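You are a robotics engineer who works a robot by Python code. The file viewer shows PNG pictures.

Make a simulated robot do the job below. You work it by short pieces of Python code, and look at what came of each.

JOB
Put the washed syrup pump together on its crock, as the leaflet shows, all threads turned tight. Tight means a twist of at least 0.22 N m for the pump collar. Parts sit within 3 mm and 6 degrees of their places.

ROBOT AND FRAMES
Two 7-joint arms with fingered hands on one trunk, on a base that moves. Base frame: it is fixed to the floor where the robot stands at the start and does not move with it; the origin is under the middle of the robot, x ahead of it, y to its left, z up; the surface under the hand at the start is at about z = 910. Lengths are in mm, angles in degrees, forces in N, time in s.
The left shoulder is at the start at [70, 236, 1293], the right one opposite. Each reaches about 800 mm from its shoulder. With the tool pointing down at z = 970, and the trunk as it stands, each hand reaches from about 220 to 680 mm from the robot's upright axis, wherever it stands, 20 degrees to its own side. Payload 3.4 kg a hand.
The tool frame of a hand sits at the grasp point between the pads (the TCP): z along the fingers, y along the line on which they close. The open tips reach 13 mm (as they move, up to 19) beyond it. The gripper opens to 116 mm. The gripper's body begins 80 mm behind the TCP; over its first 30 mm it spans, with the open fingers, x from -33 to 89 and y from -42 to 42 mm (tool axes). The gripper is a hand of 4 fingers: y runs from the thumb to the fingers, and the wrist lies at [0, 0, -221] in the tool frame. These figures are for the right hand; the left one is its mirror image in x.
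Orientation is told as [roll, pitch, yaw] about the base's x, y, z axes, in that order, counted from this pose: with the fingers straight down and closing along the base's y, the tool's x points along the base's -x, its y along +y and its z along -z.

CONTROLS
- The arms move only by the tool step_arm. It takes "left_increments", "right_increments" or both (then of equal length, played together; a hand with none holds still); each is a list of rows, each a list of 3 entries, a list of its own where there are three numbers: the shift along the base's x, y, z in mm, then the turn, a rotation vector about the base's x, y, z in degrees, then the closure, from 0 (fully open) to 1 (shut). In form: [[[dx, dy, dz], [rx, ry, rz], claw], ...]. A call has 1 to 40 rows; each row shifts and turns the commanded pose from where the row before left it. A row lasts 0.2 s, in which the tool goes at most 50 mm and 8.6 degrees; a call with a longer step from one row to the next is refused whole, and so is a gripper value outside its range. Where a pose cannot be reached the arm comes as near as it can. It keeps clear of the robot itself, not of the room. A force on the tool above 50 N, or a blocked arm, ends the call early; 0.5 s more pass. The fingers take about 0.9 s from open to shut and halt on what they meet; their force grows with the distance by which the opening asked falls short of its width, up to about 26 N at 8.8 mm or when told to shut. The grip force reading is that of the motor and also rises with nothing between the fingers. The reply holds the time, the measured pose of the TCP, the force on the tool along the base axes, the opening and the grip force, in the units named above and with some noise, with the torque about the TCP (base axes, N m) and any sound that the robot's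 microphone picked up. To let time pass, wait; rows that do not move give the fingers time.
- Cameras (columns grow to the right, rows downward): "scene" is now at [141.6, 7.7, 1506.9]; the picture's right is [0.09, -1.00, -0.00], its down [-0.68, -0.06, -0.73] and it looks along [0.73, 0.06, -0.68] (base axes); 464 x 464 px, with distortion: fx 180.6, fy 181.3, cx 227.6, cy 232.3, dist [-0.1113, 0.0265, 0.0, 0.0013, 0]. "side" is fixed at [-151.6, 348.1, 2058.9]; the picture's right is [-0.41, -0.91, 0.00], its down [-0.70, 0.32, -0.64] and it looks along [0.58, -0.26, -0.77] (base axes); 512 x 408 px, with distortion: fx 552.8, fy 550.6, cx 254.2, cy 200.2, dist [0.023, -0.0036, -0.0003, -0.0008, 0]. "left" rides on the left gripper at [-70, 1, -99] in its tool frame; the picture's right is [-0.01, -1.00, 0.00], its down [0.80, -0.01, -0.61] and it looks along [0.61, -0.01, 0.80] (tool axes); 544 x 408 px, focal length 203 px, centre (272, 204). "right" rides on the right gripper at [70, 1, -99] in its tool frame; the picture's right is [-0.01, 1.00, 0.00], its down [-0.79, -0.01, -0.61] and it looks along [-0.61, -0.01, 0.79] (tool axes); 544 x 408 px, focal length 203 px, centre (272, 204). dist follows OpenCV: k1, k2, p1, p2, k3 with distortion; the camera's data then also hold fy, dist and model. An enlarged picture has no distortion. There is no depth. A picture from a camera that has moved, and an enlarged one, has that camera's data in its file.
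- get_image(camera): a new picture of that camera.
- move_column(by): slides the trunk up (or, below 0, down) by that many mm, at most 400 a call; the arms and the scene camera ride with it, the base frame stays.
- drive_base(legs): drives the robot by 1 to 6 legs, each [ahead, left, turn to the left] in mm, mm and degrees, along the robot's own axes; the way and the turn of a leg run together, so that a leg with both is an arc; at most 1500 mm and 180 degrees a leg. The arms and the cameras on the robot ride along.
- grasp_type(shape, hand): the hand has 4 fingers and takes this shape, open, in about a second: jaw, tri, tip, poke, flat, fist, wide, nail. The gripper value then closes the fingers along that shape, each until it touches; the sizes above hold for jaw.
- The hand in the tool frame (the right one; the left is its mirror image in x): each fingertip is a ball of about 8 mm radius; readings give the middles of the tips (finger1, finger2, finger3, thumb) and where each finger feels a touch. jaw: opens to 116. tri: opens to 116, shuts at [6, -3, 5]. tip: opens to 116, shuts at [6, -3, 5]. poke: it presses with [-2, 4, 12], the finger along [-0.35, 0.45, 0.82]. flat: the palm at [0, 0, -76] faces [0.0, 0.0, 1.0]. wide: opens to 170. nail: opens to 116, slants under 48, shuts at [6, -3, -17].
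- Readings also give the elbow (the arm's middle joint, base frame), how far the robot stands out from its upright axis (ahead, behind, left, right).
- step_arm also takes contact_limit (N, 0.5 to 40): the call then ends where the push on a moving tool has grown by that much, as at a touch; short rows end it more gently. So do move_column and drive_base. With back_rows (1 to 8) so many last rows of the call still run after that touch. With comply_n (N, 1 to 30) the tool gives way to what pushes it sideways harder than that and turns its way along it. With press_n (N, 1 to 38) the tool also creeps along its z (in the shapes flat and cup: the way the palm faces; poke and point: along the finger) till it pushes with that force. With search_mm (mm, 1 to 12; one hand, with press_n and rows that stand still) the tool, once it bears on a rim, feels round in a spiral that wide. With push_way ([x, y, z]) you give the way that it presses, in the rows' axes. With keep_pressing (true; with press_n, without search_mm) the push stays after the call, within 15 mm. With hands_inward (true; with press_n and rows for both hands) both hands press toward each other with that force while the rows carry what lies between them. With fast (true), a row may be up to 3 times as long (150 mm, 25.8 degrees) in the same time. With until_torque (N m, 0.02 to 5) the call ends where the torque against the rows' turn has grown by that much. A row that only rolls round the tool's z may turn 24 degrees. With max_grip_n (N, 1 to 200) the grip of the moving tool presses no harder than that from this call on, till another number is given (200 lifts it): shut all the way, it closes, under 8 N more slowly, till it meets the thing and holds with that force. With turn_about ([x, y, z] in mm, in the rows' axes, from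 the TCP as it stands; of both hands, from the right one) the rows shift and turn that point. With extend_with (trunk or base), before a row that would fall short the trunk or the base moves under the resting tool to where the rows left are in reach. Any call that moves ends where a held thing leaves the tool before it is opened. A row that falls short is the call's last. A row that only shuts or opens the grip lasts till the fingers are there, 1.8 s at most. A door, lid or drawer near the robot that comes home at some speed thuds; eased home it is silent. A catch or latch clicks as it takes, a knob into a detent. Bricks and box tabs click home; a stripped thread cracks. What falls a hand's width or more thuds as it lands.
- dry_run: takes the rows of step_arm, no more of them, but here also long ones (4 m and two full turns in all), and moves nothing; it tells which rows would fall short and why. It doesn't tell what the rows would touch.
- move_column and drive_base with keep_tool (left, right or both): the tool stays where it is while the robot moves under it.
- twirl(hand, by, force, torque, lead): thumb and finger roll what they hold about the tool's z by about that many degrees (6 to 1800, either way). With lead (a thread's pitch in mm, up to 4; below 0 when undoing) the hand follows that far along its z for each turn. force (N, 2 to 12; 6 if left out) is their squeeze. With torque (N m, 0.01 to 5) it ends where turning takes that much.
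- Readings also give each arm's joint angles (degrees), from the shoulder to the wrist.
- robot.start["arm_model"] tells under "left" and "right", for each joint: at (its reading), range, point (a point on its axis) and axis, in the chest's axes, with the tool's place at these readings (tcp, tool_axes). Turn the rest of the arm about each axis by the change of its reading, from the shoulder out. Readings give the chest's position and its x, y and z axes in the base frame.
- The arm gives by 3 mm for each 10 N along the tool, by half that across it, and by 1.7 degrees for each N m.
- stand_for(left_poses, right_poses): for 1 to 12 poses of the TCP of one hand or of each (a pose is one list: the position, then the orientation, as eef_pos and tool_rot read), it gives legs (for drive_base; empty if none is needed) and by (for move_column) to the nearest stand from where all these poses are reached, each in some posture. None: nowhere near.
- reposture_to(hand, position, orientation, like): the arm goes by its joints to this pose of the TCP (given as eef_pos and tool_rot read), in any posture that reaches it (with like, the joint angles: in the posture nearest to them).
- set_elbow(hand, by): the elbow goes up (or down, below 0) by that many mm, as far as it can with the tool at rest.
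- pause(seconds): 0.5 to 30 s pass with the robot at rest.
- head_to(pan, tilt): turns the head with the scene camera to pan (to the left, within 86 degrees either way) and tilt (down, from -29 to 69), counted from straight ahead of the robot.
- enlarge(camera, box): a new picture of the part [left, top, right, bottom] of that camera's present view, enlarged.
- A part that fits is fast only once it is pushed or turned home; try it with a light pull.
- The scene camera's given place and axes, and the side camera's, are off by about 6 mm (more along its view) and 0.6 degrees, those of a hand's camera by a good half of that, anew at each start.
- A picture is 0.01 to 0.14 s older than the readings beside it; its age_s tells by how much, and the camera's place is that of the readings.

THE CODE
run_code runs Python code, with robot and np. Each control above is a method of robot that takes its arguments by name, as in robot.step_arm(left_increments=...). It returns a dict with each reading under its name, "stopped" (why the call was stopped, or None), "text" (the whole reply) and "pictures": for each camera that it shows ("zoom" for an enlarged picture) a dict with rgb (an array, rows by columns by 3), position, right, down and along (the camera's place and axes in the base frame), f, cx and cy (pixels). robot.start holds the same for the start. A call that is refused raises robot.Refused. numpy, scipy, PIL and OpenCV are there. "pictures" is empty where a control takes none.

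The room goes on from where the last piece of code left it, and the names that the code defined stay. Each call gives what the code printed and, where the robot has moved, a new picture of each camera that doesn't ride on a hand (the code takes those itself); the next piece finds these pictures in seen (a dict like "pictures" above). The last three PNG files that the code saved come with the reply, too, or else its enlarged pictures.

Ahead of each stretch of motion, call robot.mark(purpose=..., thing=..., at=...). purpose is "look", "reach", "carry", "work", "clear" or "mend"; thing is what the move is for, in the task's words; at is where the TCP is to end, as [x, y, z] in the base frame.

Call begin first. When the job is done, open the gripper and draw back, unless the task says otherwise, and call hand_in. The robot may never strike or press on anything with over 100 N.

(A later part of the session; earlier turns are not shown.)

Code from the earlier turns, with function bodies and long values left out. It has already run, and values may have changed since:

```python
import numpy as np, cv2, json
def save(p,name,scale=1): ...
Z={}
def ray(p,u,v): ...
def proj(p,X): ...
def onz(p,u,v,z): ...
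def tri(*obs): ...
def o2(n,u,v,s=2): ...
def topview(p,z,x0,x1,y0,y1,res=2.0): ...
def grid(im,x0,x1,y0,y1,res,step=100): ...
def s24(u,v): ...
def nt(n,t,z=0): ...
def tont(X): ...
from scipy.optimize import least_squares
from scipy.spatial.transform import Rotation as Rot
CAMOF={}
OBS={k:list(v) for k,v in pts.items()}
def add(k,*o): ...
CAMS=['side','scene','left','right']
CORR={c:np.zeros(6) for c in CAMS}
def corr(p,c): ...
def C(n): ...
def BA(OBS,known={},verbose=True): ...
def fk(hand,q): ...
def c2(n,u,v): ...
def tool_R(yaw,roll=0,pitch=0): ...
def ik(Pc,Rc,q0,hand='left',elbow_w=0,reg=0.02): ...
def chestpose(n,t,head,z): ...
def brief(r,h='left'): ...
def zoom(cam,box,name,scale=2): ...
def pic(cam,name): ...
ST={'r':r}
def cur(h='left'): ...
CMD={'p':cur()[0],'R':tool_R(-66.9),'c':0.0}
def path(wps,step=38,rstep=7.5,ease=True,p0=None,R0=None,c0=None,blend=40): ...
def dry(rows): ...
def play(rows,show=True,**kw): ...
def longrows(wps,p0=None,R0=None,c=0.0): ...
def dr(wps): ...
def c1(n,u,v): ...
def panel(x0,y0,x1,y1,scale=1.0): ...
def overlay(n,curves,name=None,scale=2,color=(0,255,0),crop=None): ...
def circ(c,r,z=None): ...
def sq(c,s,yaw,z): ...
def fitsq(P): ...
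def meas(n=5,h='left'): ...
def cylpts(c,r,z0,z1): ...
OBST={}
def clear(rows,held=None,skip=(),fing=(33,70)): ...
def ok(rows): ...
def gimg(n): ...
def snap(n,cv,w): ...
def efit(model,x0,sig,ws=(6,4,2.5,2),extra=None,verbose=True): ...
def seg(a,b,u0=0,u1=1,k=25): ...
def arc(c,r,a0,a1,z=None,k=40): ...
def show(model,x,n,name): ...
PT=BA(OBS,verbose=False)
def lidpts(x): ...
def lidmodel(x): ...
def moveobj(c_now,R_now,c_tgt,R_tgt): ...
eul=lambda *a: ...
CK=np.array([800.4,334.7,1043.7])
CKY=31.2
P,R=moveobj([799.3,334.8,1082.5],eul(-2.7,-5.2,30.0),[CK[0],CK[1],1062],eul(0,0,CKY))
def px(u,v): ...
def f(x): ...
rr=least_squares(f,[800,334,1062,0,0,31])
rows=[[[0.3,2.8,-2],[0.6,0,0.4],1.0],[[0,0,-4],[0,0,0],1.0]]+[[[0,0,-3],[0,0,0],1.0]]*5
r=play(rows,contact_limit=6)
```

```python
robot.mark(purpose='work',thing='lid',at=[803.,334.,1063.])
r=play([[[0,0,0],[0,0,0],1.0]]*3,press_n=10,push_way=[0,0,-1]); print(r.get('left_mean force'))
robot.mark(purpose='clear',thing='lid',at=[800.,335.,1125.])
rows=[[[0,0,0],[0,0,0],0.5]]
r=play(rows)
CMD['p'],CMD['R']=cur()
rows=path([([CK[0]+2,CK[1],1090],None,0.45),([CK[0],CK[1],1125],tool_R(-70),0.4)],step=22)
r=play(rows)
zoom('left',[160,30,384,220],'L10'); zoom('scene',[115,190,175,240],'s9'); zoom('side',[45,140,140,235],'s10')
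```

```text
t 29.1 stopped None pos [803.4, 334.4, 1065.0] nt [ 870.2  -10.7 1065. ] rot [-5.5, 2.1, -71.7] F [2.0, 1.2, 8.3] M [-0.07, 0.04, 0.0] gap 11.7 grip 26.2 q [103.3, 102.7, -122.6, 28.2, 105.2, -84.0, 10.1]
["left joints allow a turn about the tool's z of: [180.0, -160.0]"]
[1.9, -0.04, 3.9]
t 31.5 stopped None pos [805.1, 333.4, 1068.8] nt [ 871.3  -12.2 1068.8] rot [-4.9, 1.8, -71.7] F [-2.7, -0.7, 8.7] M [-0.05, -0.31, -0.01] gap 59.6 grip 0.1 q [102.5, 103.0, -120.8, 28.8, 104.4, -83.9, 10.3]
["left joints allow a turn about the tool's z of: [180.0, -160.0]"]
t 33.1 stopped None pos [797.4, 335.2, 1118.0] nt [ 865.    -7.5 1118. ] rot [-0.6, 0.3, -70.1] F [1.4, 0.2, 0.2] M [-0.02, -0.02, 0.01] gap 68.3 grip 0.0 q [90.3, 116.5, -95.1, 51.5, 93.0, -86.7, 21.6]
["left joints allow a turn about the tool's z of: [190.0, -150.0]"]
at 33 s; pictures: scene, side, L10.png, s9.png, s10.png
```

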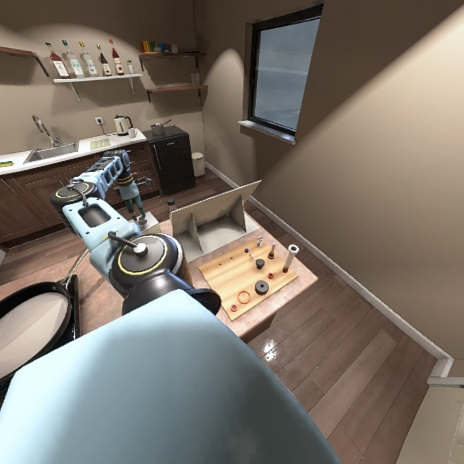

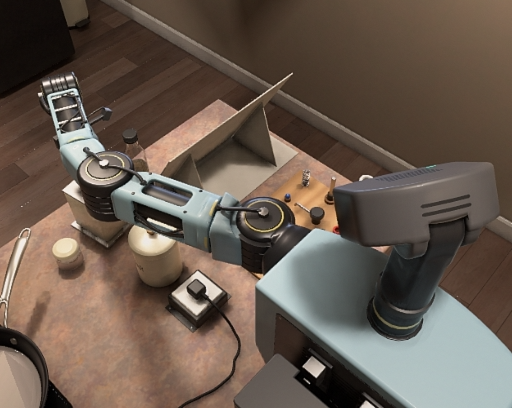

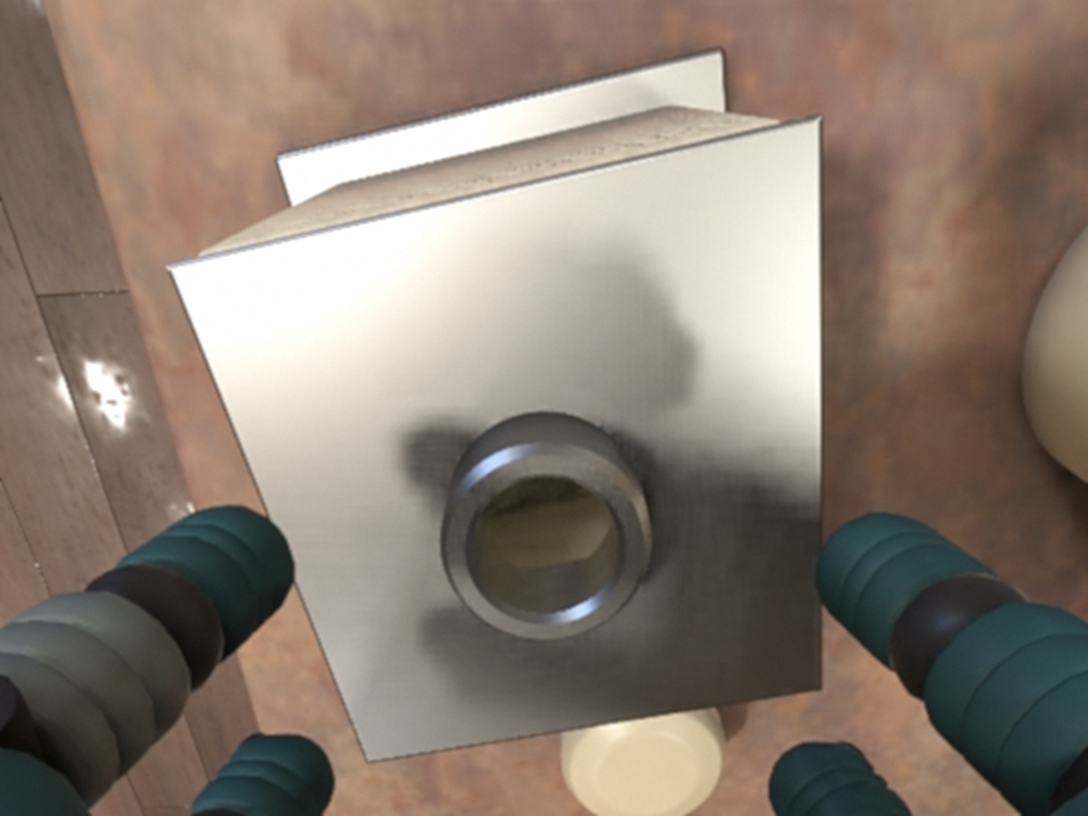

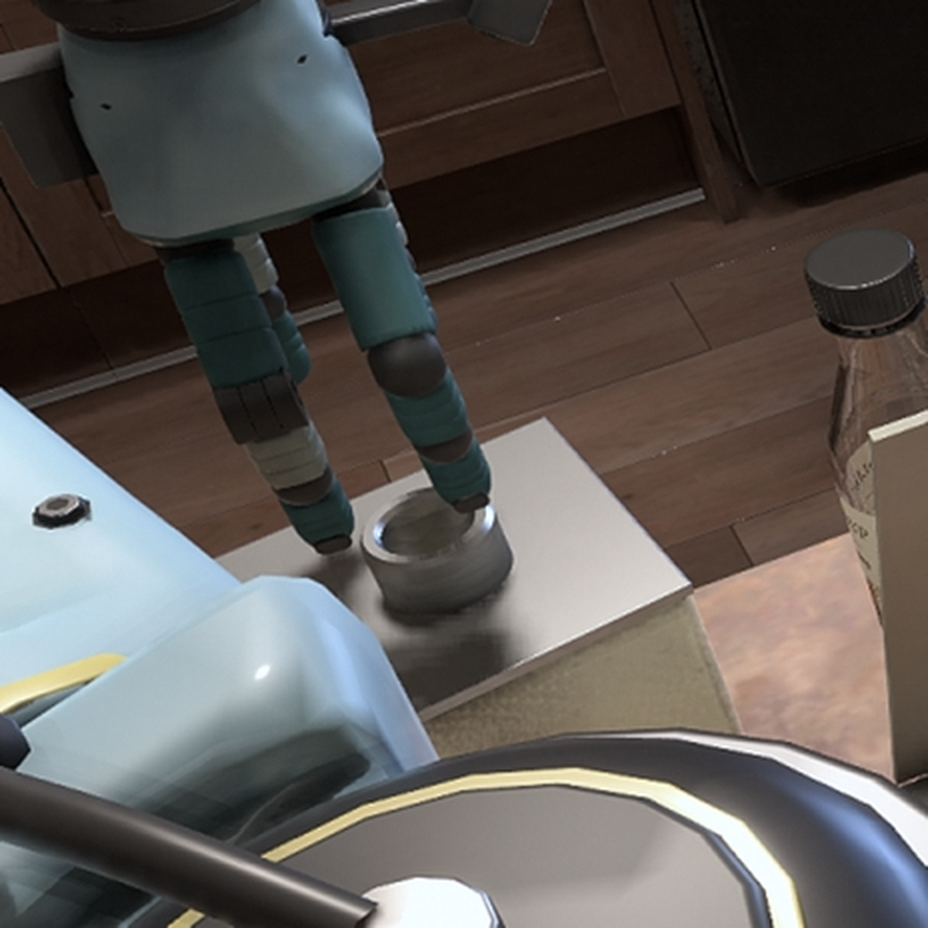

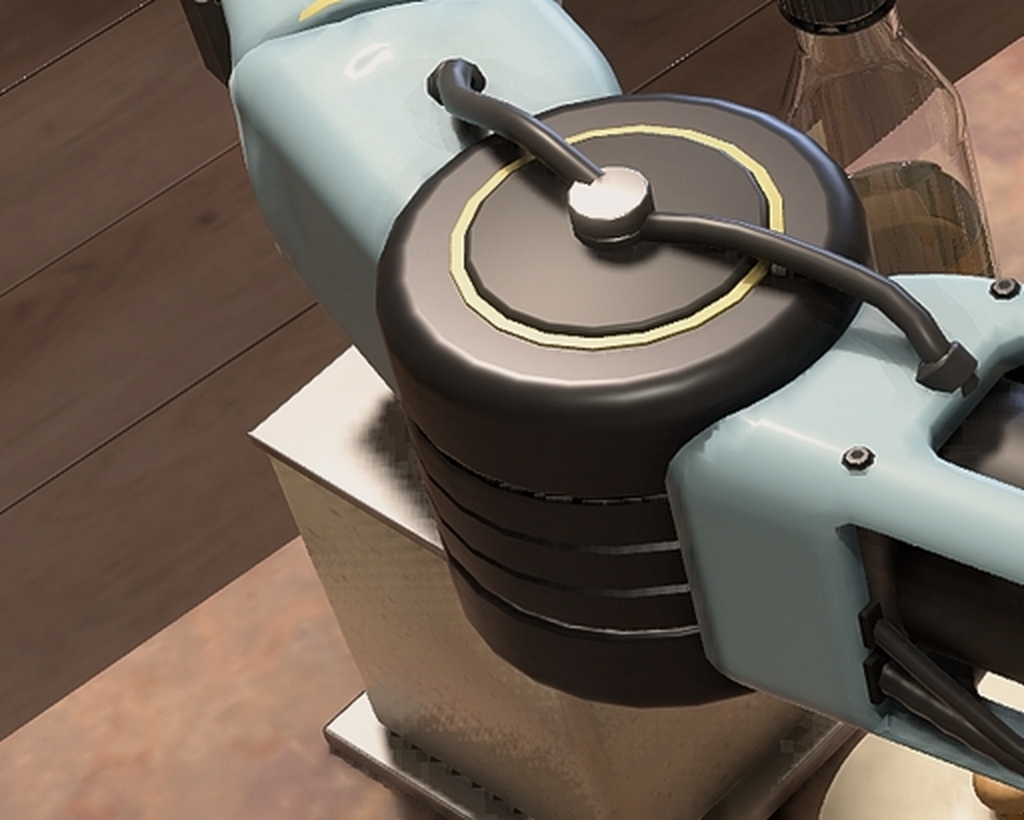

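```python
def sphere_outline(p,c,r):
    d=c-p['position']; d=d/np.linalg.norm(d); a=np.cross(d,p['down']); a/=np.linalg.norm(a); b=np.cross(d,a); t=np.linspace(0,2*np.pi,60)[:,None]
    return c+r*(a*np.cos(t)+b*np.sin(t))
zoom('left',[190,130,360,235],'L11')
r=ST['r']; ph,Rh=cur(); tips=np.array(r['left_fingertips']); print(tips)
p=Z['L11']; Rc=np.stack([p['right'],p['down'],p['along']],1)
print('cam in tool',Rh.T@(p['position']-ph),(Rh.T@Rc).round(4))
sv=CORR['left'].copy(); CORR['left']=np.zeros(6)
overlay('L11',[sphere_outline(C('L11'),ph+Rh@t,7) for t in tips],'o1.png'); CORR['left']=sv
```

```text
[[-19.1  42.7   4.7]
 [ 18.5  41.6   5.2]
 [ 18.6 -42.1   4.5]
 [-18.4 -43.    4. ]]
cam in tool [-70.78677561   1.74762384 -99.99579096] [[-0.0102  0.7952  0.6062]
 [-1.     -0.0074 -0.0072]
 [-0.0012 -0.6062  0.7953]]
at 33 s; pictures: L11.png, o1.png
```

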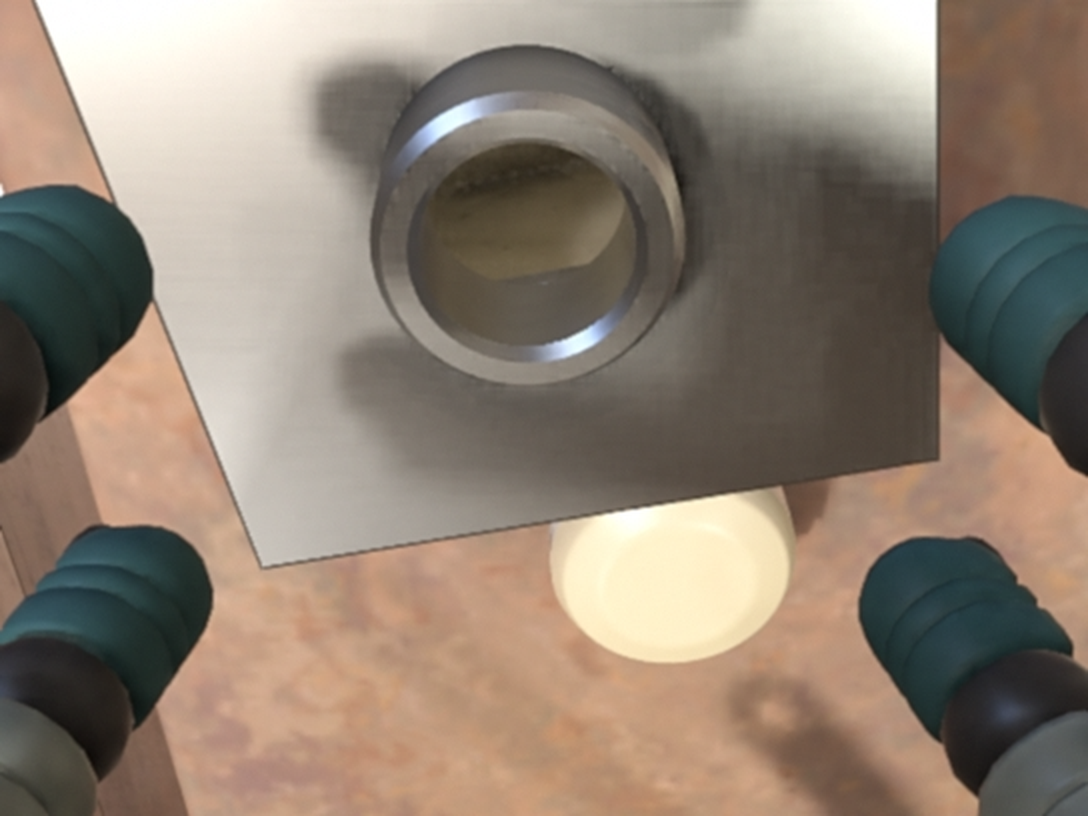

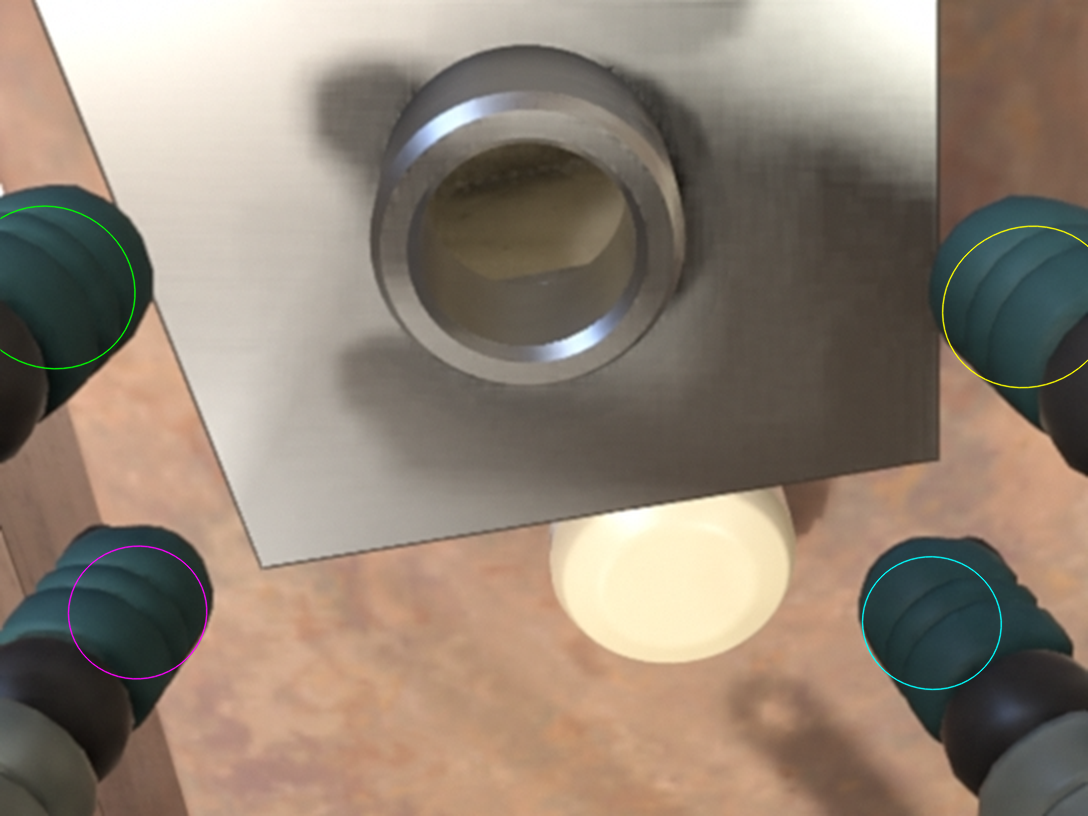

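```python
from scipy.sparse import lil_matrix
PN={}
def corr2(p,c,pn=None):
    q=corr(p,c)
    if pn is not None: q=corr(q,pn)
    return q
def C(n): return corr2(Z[n],CORR[CAMOF[n]],PN.get(n))
def BA2(OBS,verbose=True):
    keys=[k for k in OBS if len(OBS[k])>1]
    pics=sorted({o[0] for k in keys for o in OBS[k] if CAMOF[o[0]]!='side'})
    X0=[tri(*[(C(o[0]),*px(o[1],o[2])) for o in OBS[k]])[0] for k in keys]
    x0=np.concatenate([CORR[c] for c in CAMS]+[PN.get(n,np.zeros(6)) for n in pics]+X0); a=24+6*len(pics)
    def res(x):
        cs={c:x[6*i:6*i+6] for i,c in enumerate(CAMS)}; pn={n:x[24+6*i:30+6*i] for i,n in enumerate(pics)}; X=x[a:].reshape(-1,3); out=[]; cache={}
        for k,P in zip(keys,X):
            for n,u,v in OBS[k]:
                if n not in cache: cache[n]=corr2(Z[n],cs[CAMOF[n]],pn.get(n))
                p=cache[n]; d=np.linalg.norm(P-p['position']); sig=np.hypot(0.6,0.25*p['f']/d)
                out.extend((proj(p,P)-px(u,v))/sig)
        for c in CAMS:
            s=1 if c in('side','scene') else .55
            out.extend(cs[c]/(s*np.array([3.5,3.5,7,.4,.4,.4])))
        for n in pics: out.extend(pn[n]/np.array([.5,.5,.5,.08,.08,.08]))
        c=cs['left']; out+= [(c[0]+125*np.radians(c[4])+.2)/.4,(c[1]-125*np.radians(c[3])-.9)/.6]
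        return np.array(out)
    rowsS=[]
    for j,k in enumerate(keys):
        for n,u,v in OBS[k]:
            cols=list(range(6*CAMS.index(CAMOF[n]),6*CAMS.index(CAMOF[n])+6))+list(range(a+3*j,a+3*j+3))
            if n in pics: cols+=list(range(24+6*pics.index(n),30+6*pics.index(n)))
            rowsS+= [cols,cols]
    rowsS+=[[i] for i in range(a)]+[list(range(12,18))]*2
    Sp=lil_matrix((len(rowsS),len(x0)))
    for i,cs_ in enumerate(rowsS): Sp[i,cs_]=1
    from scipy.optimize._numdiff import approx_derivative, group_columns
    grp=group_columns(Sp)
    r=least_squares(res,x0,jac=lambda x: approx_derivative(res,x,method='2-point',abs_step=1e-4,sparsity=(Sp,grp)).toarray(),loss='soft_l1',f_scale=2,max_nfev=25)
    for i,c in enumerate(CAMS): CORR[c]=r.x[6*i:6*i+6]
    for i,n in enumerate(pics): PN[n]=r.x[24+6*i:30+6*i]
    PT=dict(zip(keys,r.x[a:].reshape(-1,3)))
    print('cost',round(r.cost,1),len(r.fun),{c:CORR[c].round(2).tolist() for c in CAMS})
    if verbose:
        for k in keys: print(k,PT[k].round(1).tolist(),[round(float(np.linalg.norm(proj(C(n),PT[k])-px(u,v))),1) for n,u,v in OBS[k]])
    return PT
add('kFR',('L10',168,267),('s9',546,418)); add('kNR',('L10',820,119),('s9',693,586)); add('kFL',('L10',366,761),('s10',249,433),('s8',251,433)); add('kNL',('L10',821,688),('s8',534,604))
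add('plateNR',('L10',721,52),('L8',695,43),('L9',719,30),('s6',935,646)); add('plateFR',('L10',279,158),('L8',280,157),('L9',275,146))
add('kneck',('L10',546,543),('s9',429,526))
PT=BA2(OBS)
print(fitsq([PT['k'+k] for k in ('FR','NR','NL','FL')]))
```

```text
cost 58.6 362 {'side': [5.76, -0.02, 1.08, -0.11, -0.08, -0.08], 'scene': [-3.89, 1.01, -9.03, -0.17, -0.23, 0.21], 'left': [-1.0, 0.91, -2.42, 0.09, 0.19, -0.23], 'right': [0.99, 2.86, 3.98, -0.0, -0.09, -0.02]}
ball [661.1, -121.2, 937.6] [0.2, 0.3, 0.2, 0.1]
spring top [690.5, -189.7, 971.4] [0.3, 0.4, 0.4]
stem top [613.0, -223.5, 1010.9] [0.4, 0.4, 0.3, 0.3]
barrel top [529.5, -258.5, 1071.5] [1.1, 0.4, 0.7, 0.6]
head top [567.3, -156.1, 959.9] [0.5, 1.6, 0.8]
red1 top [514.5, -189.0, 930.9] [0.6, 0.6, 0.5, 0.7, 0.5]
red2 top [407.9, -15.4, 929.9] [0.3, 0.2, 0.2, 0.1]
gasket [443.8, -61.7, 928.7] [0.5, 0.3, 1.2, 2.1, 0.6]
collar [465.9, -135.8, 947.8] [0.6, 0.4, 0.6, 0.6, 0.7, 0.4]
neck [569.9, -34.3, 952.1] [0.5, 0.5, 0.4, 0.1]
lidA [646.5, -34.8, 932.3] [0.2, 0.4, 0.4, 0.6]
lidB [568.3, -111.7, 933.1] [0.3, 0.2, 0.6, 0.4, 0.4, 0.6]
lidC [492.3, -33.7, 931.9] [0.4, 0.5, 0.5, 0.3, 0.8]
lidD [569.7, 43.3, 931.9] [0.1, 0.4, 0.1, 0.4, 0.3]
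boardNL [367.8, -1.0, 912.8] [1.1, 1.0]
boardFR [743.7, -203.9, 920.7] [0.5, 0.6]
standNL [646.9, 152.7, 911.4] [0.2, 0.1]
boardNR [500.0, -310.0, 918.4] [0.3, 0.3]
peg [611.1, 9.8, 926.7] [0.0, 0.2, 0.2]
cFL [817.8, 402.4, 1043.3] [0.2, 1.4, 0.7]
cFR [869.0, 317.2, 1043.9] [0.9, 0.9, 0.1]
cNR [781.8, 263.8, 1045.8] [0.2, 0.6, 0.5, 0.5]
cNL [731.2, 349.3, 1045.6] [0.3, 0.3, 0.8]
plateNR [777.3, 245.4, 914.0] [0.3, 1.5, 1.1, 0.5, 0.8, 0.5, 1.1, 0.7]
standTL [684.2, 169.2, 1174.7] [0.3, 0.7, 0.0, 0.4]
plateFR [886.9, 311.8, 911.5] [0.3, 0.2, 1.2, 0.7, 0.9]
hFR [873.5, 312.9, 1090.2] [0.3, 0.4]
hNR [777.3, 257.9, 1080.9] [0.4, 0.6]
hFL [819.1, 408.0, 1085.1] [0.4, 0.5]
kFR [874.9, 315.8, 1047.5] [0.0, 0.0]
kNR [779.8, 257.4, 1048.6] [0.1, 0.2]
kFL [816.7, 408.8, 1050.3] [0.4, 0.3, 0.7]
kNL [723.0, 351.1, 1051.5] [0.8, 0.9]
kneck [798.4, 332.6, 1067.6] [0.2, 0.2]
(array([ 798.58045942,  333.27682365, 1049.49595134]), np.float64(110.21868167104256), np.float64(31.60068654900865))
at 33 s; pictures: none, as the robot has not moved
```

```python
def lidpts(x,S_=110.0):
    R=Rot.from_euler('xyz',x[3:6],degrees=True).as_matrix(); s=S_/2
    return R,[x[:3]+R@np.array(v) for v in [(s,s,0),(s,-s,0),(-s,-s,0),(-s,s,0)]]
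def f(x):
    R,(FL,FR,NR,NL)=lidpts(x); p=C('L10')
    return np.concatenate([proj(p,P)-px(*q) for P,q in [(FR,(167,267)),(NR,(821,118)),(FL,(366,762)),(NL,(822,689))]])
rr=least_squares(f,[800,334,1048,0,0,31]); print(rr.x.round(2),rr.fun.round(1))
xk=rr.x
def m(x):
    c=x[:3]; return [('L11',arc(c,x[3],0,360,k=90)),('L11',arc(c,x[4],30,200,k=40)),('L11',arc(c-[0,0,x[6]],x[5],-130,-10))]
x=efit(m,[xk[0],xk[1],xk[2]+20,14.8,18,19.5,20],[3,3,.1,2,2,2,.1],ws=(5,3,2)); show(m,x,'L11','o1.png')
```

```text
[7.98420e+02 3.33030e+02 1.05113e+03 1.70000e-01 1.70000e-01 3.15500e+01] [ 0.1  0.1  0.1 -0.3  0.4  0.1 -0.6  0.3]
fit [ 799.04  332.97 1071.13   14.84   18.06   19.53   20.  ] res [(0.19, 75), (0.06, 38), (0.02, 31)]
at 33 s; pictures: o1.png
```

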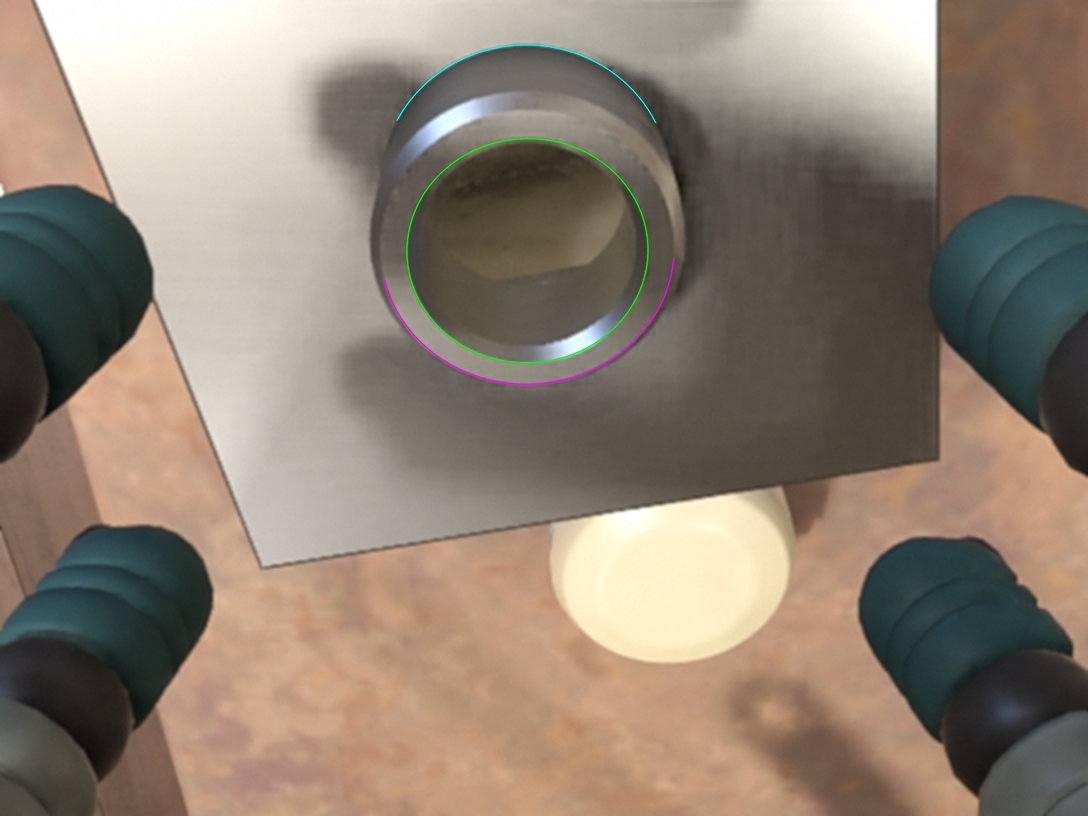

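```python
AX=np.array([798.8,333.0]); ZL=1049.5
def rebase():
    CMD['p'],CMD['R']=cur()
rebase()
g=PT['gasket']
OBST['crock']=cylpts(AX.tolist()+[0],20,1050,1070)
def back(target,yaw,c,z1=1150):
    return [(nt(770,-20,z1),tool_R(-68),c),(nt(610,-85,z1),tool_R(-67),c),(np.array([target[0],target[1],max(target[2]+60,1040)])+nt(12,12),tool_R(yaw),c),(target,tool_R(yaw),c)]
rows=path(back([g[0],g[1],975],-66.7,0.4),step=36,blend=45)
d=clear(rows,fing=(33,65))
if ok(rows) and d>15:
    robot.mark(purpose='reach',thing='gasket',at=[float(g[0]),float(g[1]),934.])
    r=play(rows); print(r['left_fingertips'],r['left_elbow']); zoom('left',[180,70,370,215],'G1'); pic('left','G0')
    overlay('G1',[circ(g,26.5),circ(g,20.5),circ(g,26.5,921)],'G1.png')
```

```text
clearance {'leaflet': (8, 7), 'canister': (65, 5), 'crock': (37, 0)}
19 every row is in reach
at 33 s; pictures: scene, side
```

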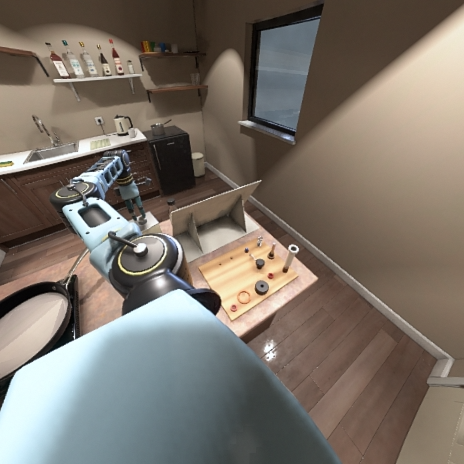

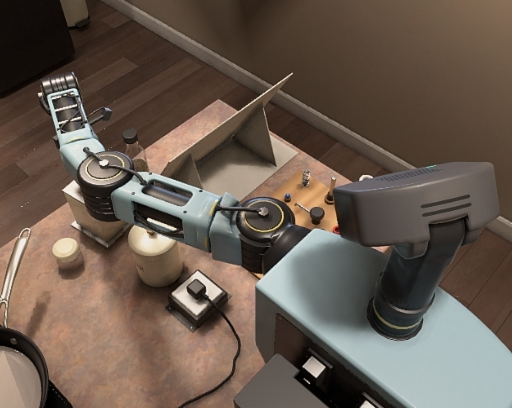

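```python
def back(target,yaw,c,z1=1160,tm=-55):
    return [(nt(770,-15,z1),tool_R(-68),c),(nt(615,tm,z1),tool_R(-67),c),(np.array([target[0],target[1],max(target[2]+60,1040)])+nt(12,12),tool_R(yaw),c),(target,tool_R(yaw),c)]
for tm in (-55,-62):
    rows=path(back([g[0],g[1],975],-66.7,0.4,tm=tm),step=36,blend=40)
    d=clear(rows,fing=(33,65))
    if ok(rows) and d>18:
        robot.mark(purpose='reach',thing='gasket',at=[float(g[0]),float(g[1]),934.])
        r=play(rows); print(r['left_fingertips'],r['left_elbow']); zoom('left',[180,70,370,215],'G1'); pic('left','G0')
        overlay('G1',[circ(g,26.5),circ(g,20.5),circ(g,26.5,921)],'G1.png'); break
```

```text
clearance {'leaflet': (28, 8), 'canister': (66, 10), 'crock': (38, 0)}
20 left hand would fall short: row 8, 9 (row 8: joint 2 at its end (1 is at the shoulder); short by 24.0 mm and 0.0 degrees; another posture of the arm reaches the last pose; with extend_with the robot looks for a place from which the rows are in reach)
clearance {'leaflet': (23, 8), 'canister': (68, 10), 'crock': (38, 0)}
20 left hand would fall short: row 9 (row 9: joint 2 at its end (1 is at the shoulder); short by 32.0 mm and 0.0 degrees; another posture of the arm reaches the last pose; with extend_with the robot looks for a place from which the rows are in reach)
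at 33 s; pictures: scene, side
```

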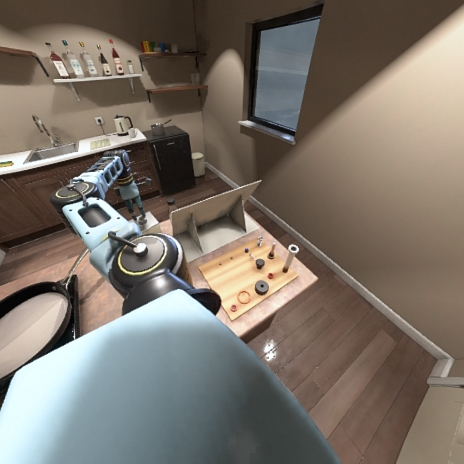

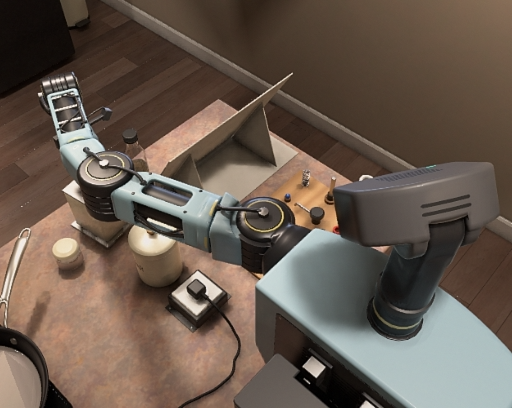

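```python
def over(drop=13):
    h=1174+drop+32
    return [nt(800,-35,h-22),nt(690,-95,h+4),nt(575,-175,h-14)]
def back(target,yaw,c,y0=-70,zup=60):
    w=over(); ys=np.linspace(y0,yaw,5)
    return [(w[0],tool_R(ys[1]),c),(w[1],tool_R(ys[2]),c),(w[2],tool_R(ys[3]),c),(np.array([target[0],target[1],target[2]+zup]),tool_R(yaw),c),(target,tool_R(yaw),c)]
rows=path(back([g[0],g[1],975],-66.7,0.4),step=38,blend=40)
d=clear(rows,fing=(33,65))
if ok(rows) and d>18:
    robot.mark(purpose='reach',thing='gasket',at=[float(g[0]),float(g[1]),934.])
    r=play(rows); print(r['left_fingertips'],r['left_elbow']); zoom('left',[180,70,370,215],'G1'); pic('left','G0')
    overlay('G1',[circ(g,26.5),circ(g,20.5),circ(g,26.5,921)],'G1.png')
```

```text
clearance {'leaflet': (29, 8), 'crock': (41, 0)}
20 every row is in reach
t 37.8 stopped None pos [443.7, -59.1, 974.9] nt [ 384.1 -229.8  974.9] rot [-0.2, -0.2, -66.8] F [-0.3, -0.1, -0.4] M [0.0, -0.01, 0.02] gap 68.4 grip 0.1 q [64.7, 83.5, -101.9, 131.6, 61.2, -65.1, 144.9]
["left joints allow a turn about the tool's z of: [310.0, -20.0]"]
[[-19.1, 42.7, 4.7], [18.5, 41.6, 5.2], [18.6, -42.1, 4.5], [-18.4, -43.0, 4.0]] [563.6, 185.2, 1336.7]
at 38 s; pictures: scene, side, G0.png, G1.png
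```

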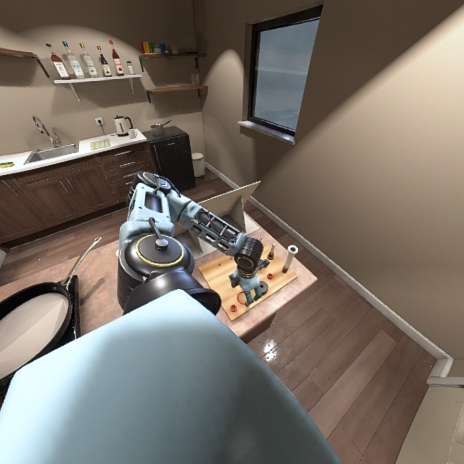

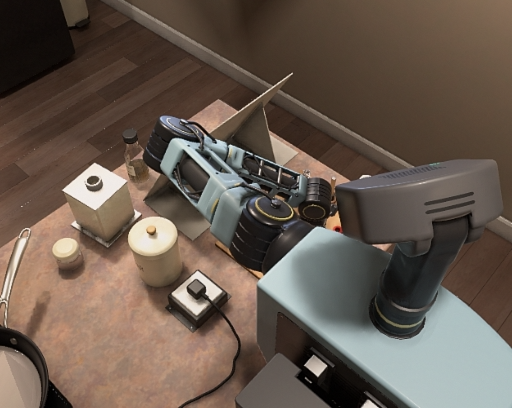

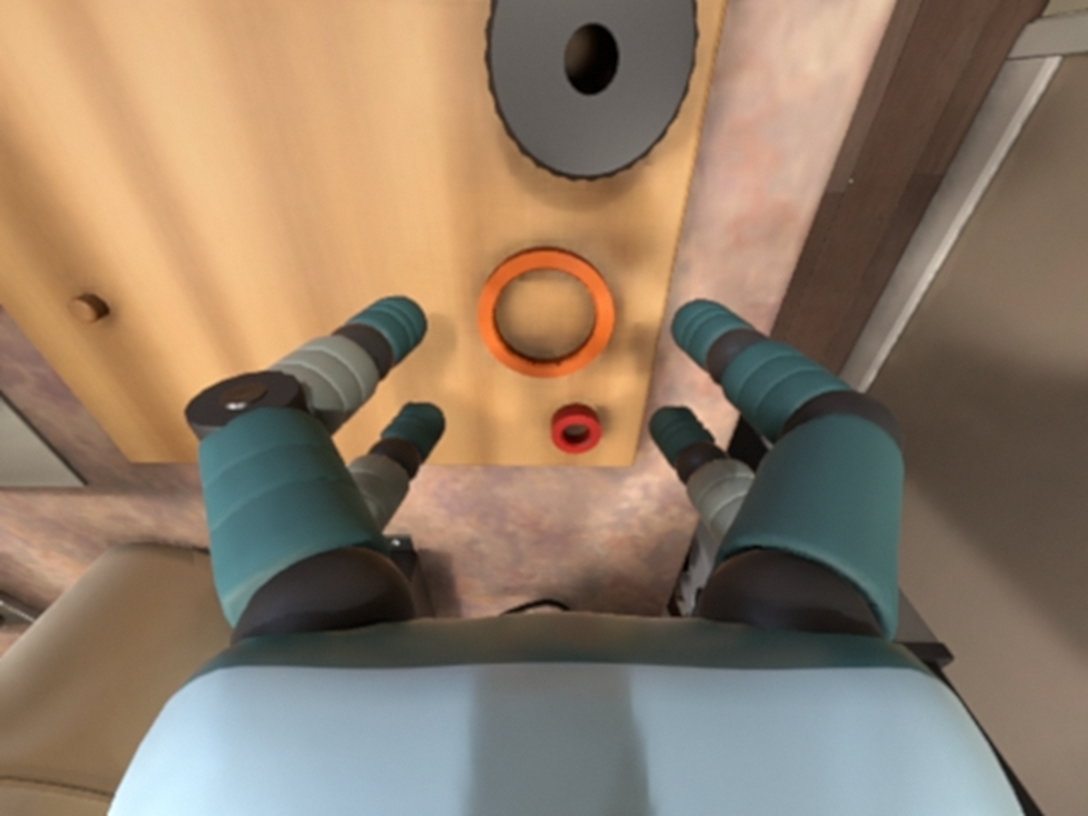

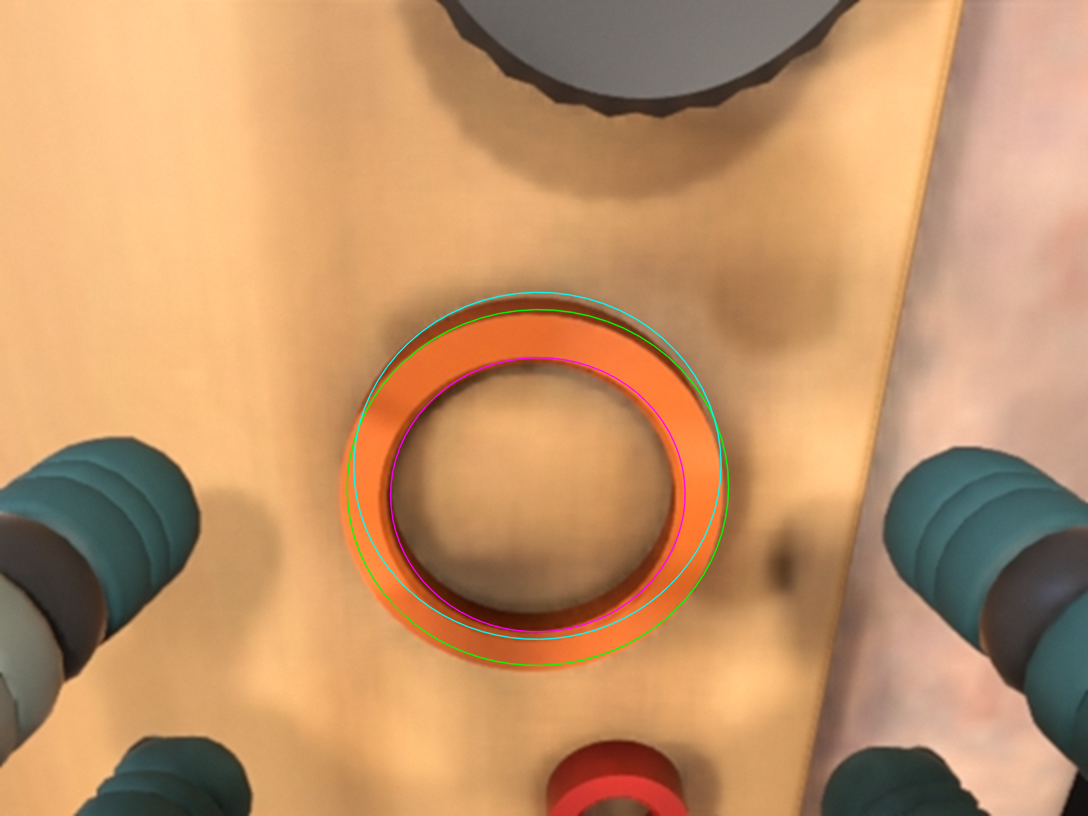

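```python
zoom('side',[50,145,150,245],'s11')
def m(x):
    c=x[:3]; return [('G1',arc(c,x[3],0,360,k=90)),('G1',arc(c,x[4],40,190,k=40)),('G1',arc(c-[0,0,x[5]],x[3],-120,-15))]
x=efit(m,[g[0]+.7,g[1]+.7,g[2],26.5,21,7],[3,3,.05,2,2,2],ws=(5,3,2)); show(m,x,'G1','o1.png')
gx=x.copy()
rebase()
r=play(path([([gx[0],gx[1],939],tool_R(-66.7),0.5)],step=18))
r=play([[[0,0,-2],[0,0,0],0.5]]*5,contact_limit=3)
print(r['left_fingertips'],r.get('left_touch'))
r=play([[[0,0,0],[0,0,0],1.0]],max_grip_n=10,press_n=2)
print(r['left_fingertips'],r.get('left_touch'))
robot.mark(purpose='carry',thing='gasket',at=[float(AX[0]),float(AX[1]),ZL+14])
r=play([[[0,0,6],[0,0,0],1.0],[[0,0,10],[0,0,0],1.0],[[0,0,10],[0,0,0],1.0]])
print(r['left_fingertips'],r.get('left_touch'))
zoom('left',[190,125,360,255],'G2')
```

```text
fit [444.28 -60.55 928.67  26.71  19.82   7.4 ] res [(0.03, 89), (0.23, 40), (0.01, 40)]
t 39.7 stopped None pos [444.1, -61.5, 938.9] nt [ 383.6 -232.1  938.9] rot [0.1, 0.4, -66.3] F [0.0, -0.3, 0.0] M [-0.01, 0.0, 0.02] gap 56.6 grip 0.1 q [61.1, 78.7, -103.4, 125.7, 58.1, -61.3, 146.6]
["left joints allow a turn about the tool's z of: [320.0, -20.0]"]
t 41.0 stopped stopped in row 4 (left hand): the force on the tool changed by as much as was asked; the commanded pose now lies on the row's line, as far along as the tool got pos [447.2, -61.7, 935.3] nt [ 386.3 -233.6  935.3] rot [0.1, 0.4, -66.3] F [-0.1, 0.1, -0.5] M [0.0, 0.01, 0.0] gap 57.7 grip 0.1 q [60.5, 78.4, -103.4, 125.1, 57.7, -60.7, 146.6]
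["left joints allow a turn about the tool's z of: [320.0, -20.0]", "stopped in row 4 (left hand): the force on the tool changed by as much as was asked; the commanded pose now lies on the row's line, as far along as the tool got"]
[[-18.7, 35.3, 5.4], [17.7, 37.0, 4.7], [19.6, -37.4, 4.4], [-19.5, -37.1, 4.8]] None
t 42.9 stopped None pos [445.0, -61.5, 939.8] nt [ 384.4 -232.5  939.8] rot [0.1, 0.4, -66.4] F [1.1, 0.5, 13.0] M [0.06, 0.03, 0.0] gap 30.5 grip 8.7 q [60.8, 78.7, -103.1, 125.3, 58.3, -61.2, 146.2]
["left joints allow a turn about the tool's z of: [320.0, -20.0]"]
[[-18.6, 20.2, 2.3], [18.9, 22.5, 3.6], [19.4, -22.2, 3.4], [-18.8, -19.7, 3.2]] [[-15.9, 21.1, 10.7], [16.4, 20.9, 10.2], [15.7, -20.7, 11.7], [-17.1, -18.6, 10.2]]
t 44.1 stopped None pos [446.3, -63.2, 961.5] nt [ 384.9 -234.6  961.5] rot [0.1, 0.3, -66.2] F [-0.3, -0.3, -0.4] M [0.01, 0.0, 0.01] gap 28.8 grip 9.8 q [62.4, 81.4, -101.1, 128.9, 60.6, -64.2, 145.3]
["left joints allow a turn about the tool's z of: [320.0, -20.0]"]
[[-18.6, 20.2, 2.3], [19.0, 21.0, 3.4], [19.4, -21.3, 4.0], [-19.1, -19.6, 3.2]] [[-15.0, 20.8, 12.1], [13.6, 22.8, 12.7], [14.1, -21.6, 12.7], [-14.6, -19.6, 12.5]]
at 44 s; pictures: scene, side, s11.png, o1.png, G2.png
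```

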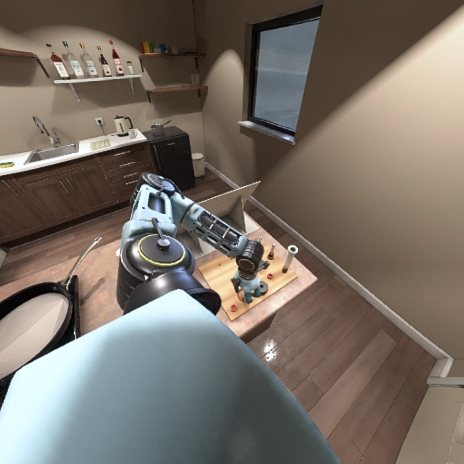

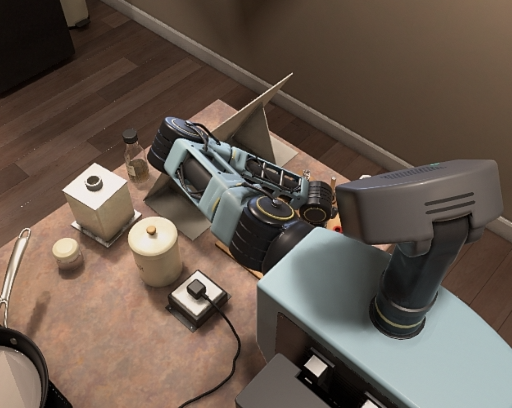

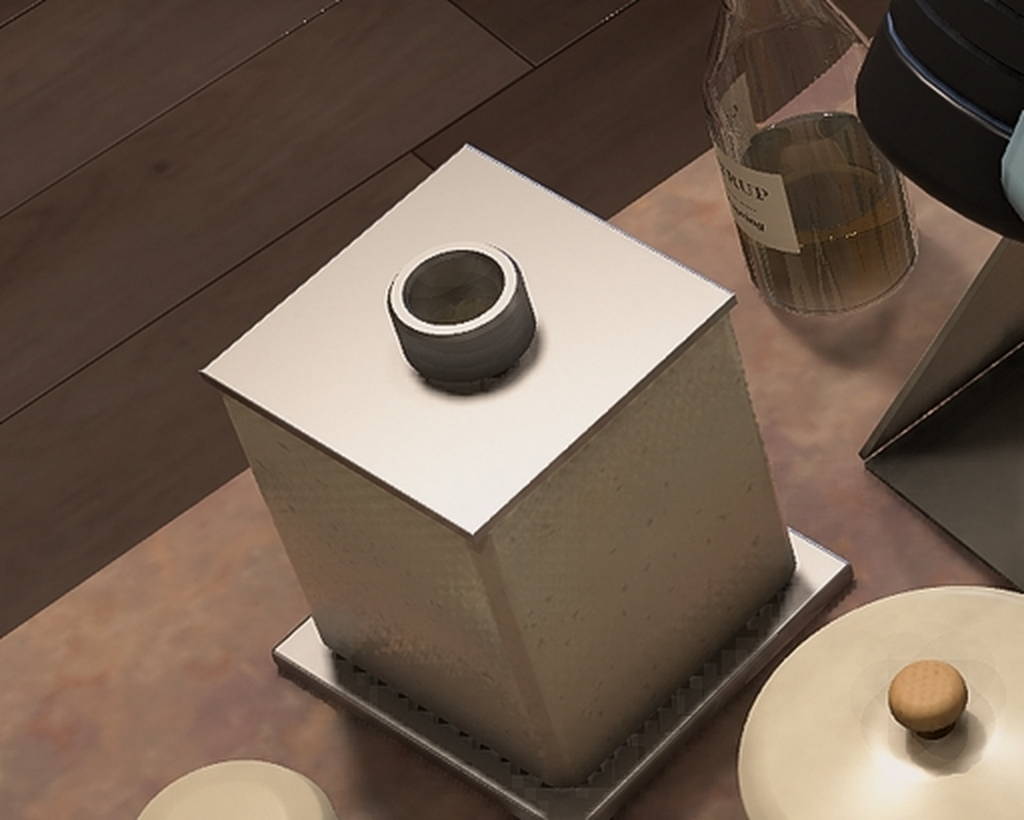

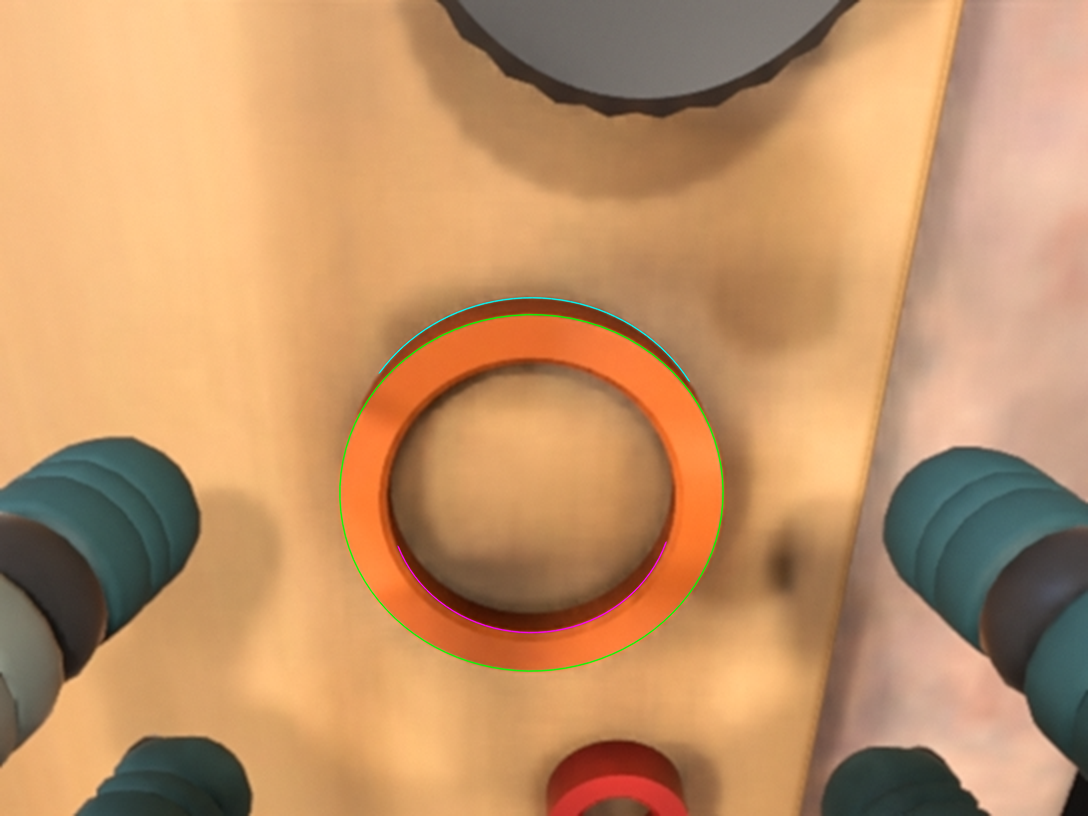

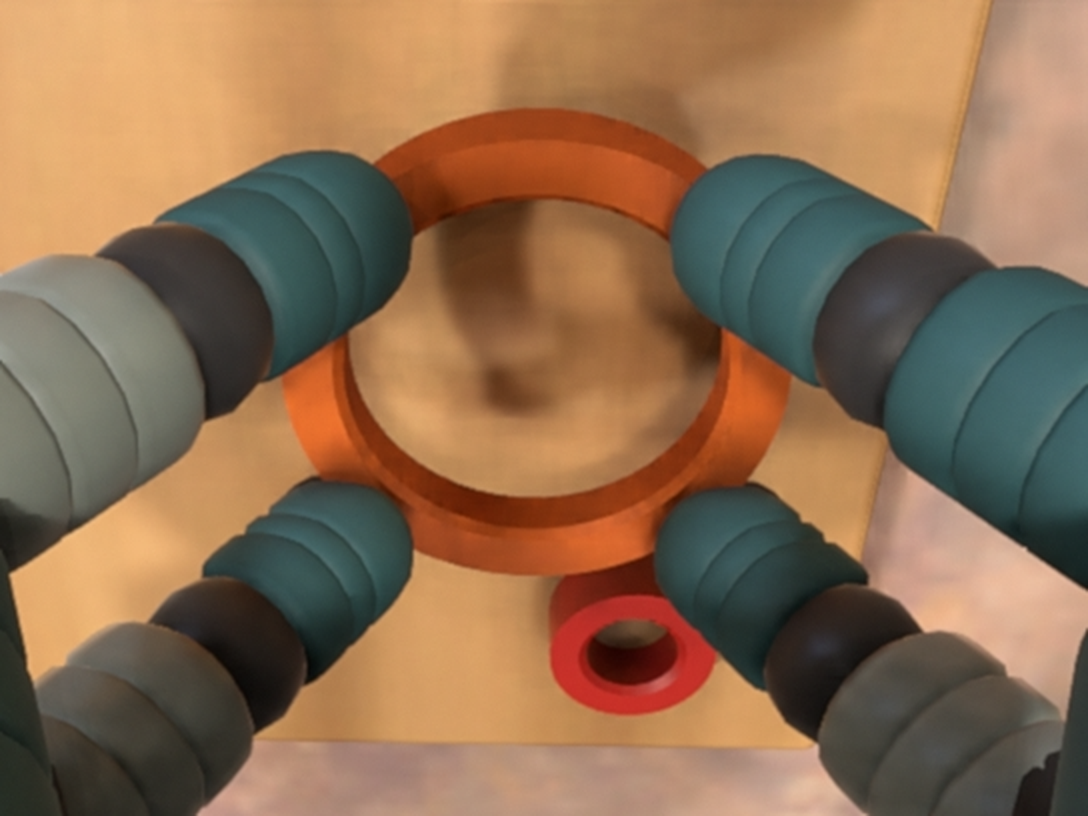

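```python
# nominal camera-in-tool, so that held things can be given in the tool frame free of pose noise
CAM_T=np.array([-70.,1,-99]); 
Rs_=np.array([[-0.0102,0.7952,0.6062],[-1.,-0.0074,-0.0072],[-0.0012,-0.6062,0.7953]]); Rs_=np.array([[-0.0090,0.7945,0.6072],[-1.,-0.0073,-0.0053],[0.0003,-0.6072,0.7945]])
U_,_,V_=np.linalg.svd(Rs_); CAM_R=U_@V_
def handpose(n):
    p=Z[n]; Rc=np.stack([p['right'],p['down'],p['along']],1); Rh=Rc@CAM_R.T; return p['position']-Rh@CAM_T,Rh
def ringmodel(n,ro=26.7,ri=19.8):
    ph,Rh=handpose(n)
    def m(x):
        R=Rh@eul(x[3],x[4],0); c=ph+Rh@x[:3]
        def a(r,a0,a1,dz=0,k=25): 
            t=np.radians(np.linspace(a0,a1,k)); return c+np.stack([r*np.cos(t),r*np.sin(t),0*t+dz],1)@R.T
        return [(n,a(ro,-28,28)),(n,a(ro,68,92)),(n,a(ro,-92,-68)),(n,a(ro,155,205)),(n,a(ro,155,205,7.4)),(n,a(ri,-70,70,7.4-.8))]
    return m
m=ringmodel('G2'); x1=efit(m,[0,0,11.5,0,0],[3,3,4,4,4],ws=(10,6,3,2)); show(m,x1,'G2','o1.png')
r=robot.pause(seconds=3); ST['r']=r; brief(r); print(r['left_fingertips'],r.get('left_touch'))
zoom('left',[190,125,360,255],'G3')
m=ringmodel('G3'); x2=efit(m,x1,[3,3,4,4,4],ws=(10,6,3,2)); show(m,x2,'G3','G3.png')
```

```text
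fit [ 1.030e+00  1.000e-02  1.235e+01  4.800e-01 -1.500e-01] res [(0.11, 25), (0.03, 23), (0.23, 25), (0.73, 24), (0.44, 25), (1.05, 16)]
t 47.1 stopped None pos [446.5, -63.1, 961.6] nt [ 385.1 -234.6  961.6] rot [0.1, 0.3, -66.2] F [0.5, 0.4, -0.5] M [0.0, 0.03, -0.01] gap 28.8 grip 10.0 q [62.4, 81.4, -101.1, 128.9, 60.6, -64.2, 145.3]
[[-18.6, 20.2, 2.3], [19.0, 21.0, 3.4], [19.4, -21.3, 4.0], [-19.1, -19.6, 3.2]] [[-13.3, 20.8, 12.2], [14.4, 22.2, 13.0], [14.0, -21.8, 13.4], [-14.7, -19.1, 12.0]]
fit [ 1.04  0.02 12.36  0.54 -0.14] res [(0.12, 25), (0.03, 23), (0.25, 25), (0.52, 23), (0.44, 25), (1.02, 17)]
at 47 s; pictures: scene, side, o1.png, G3.png
```

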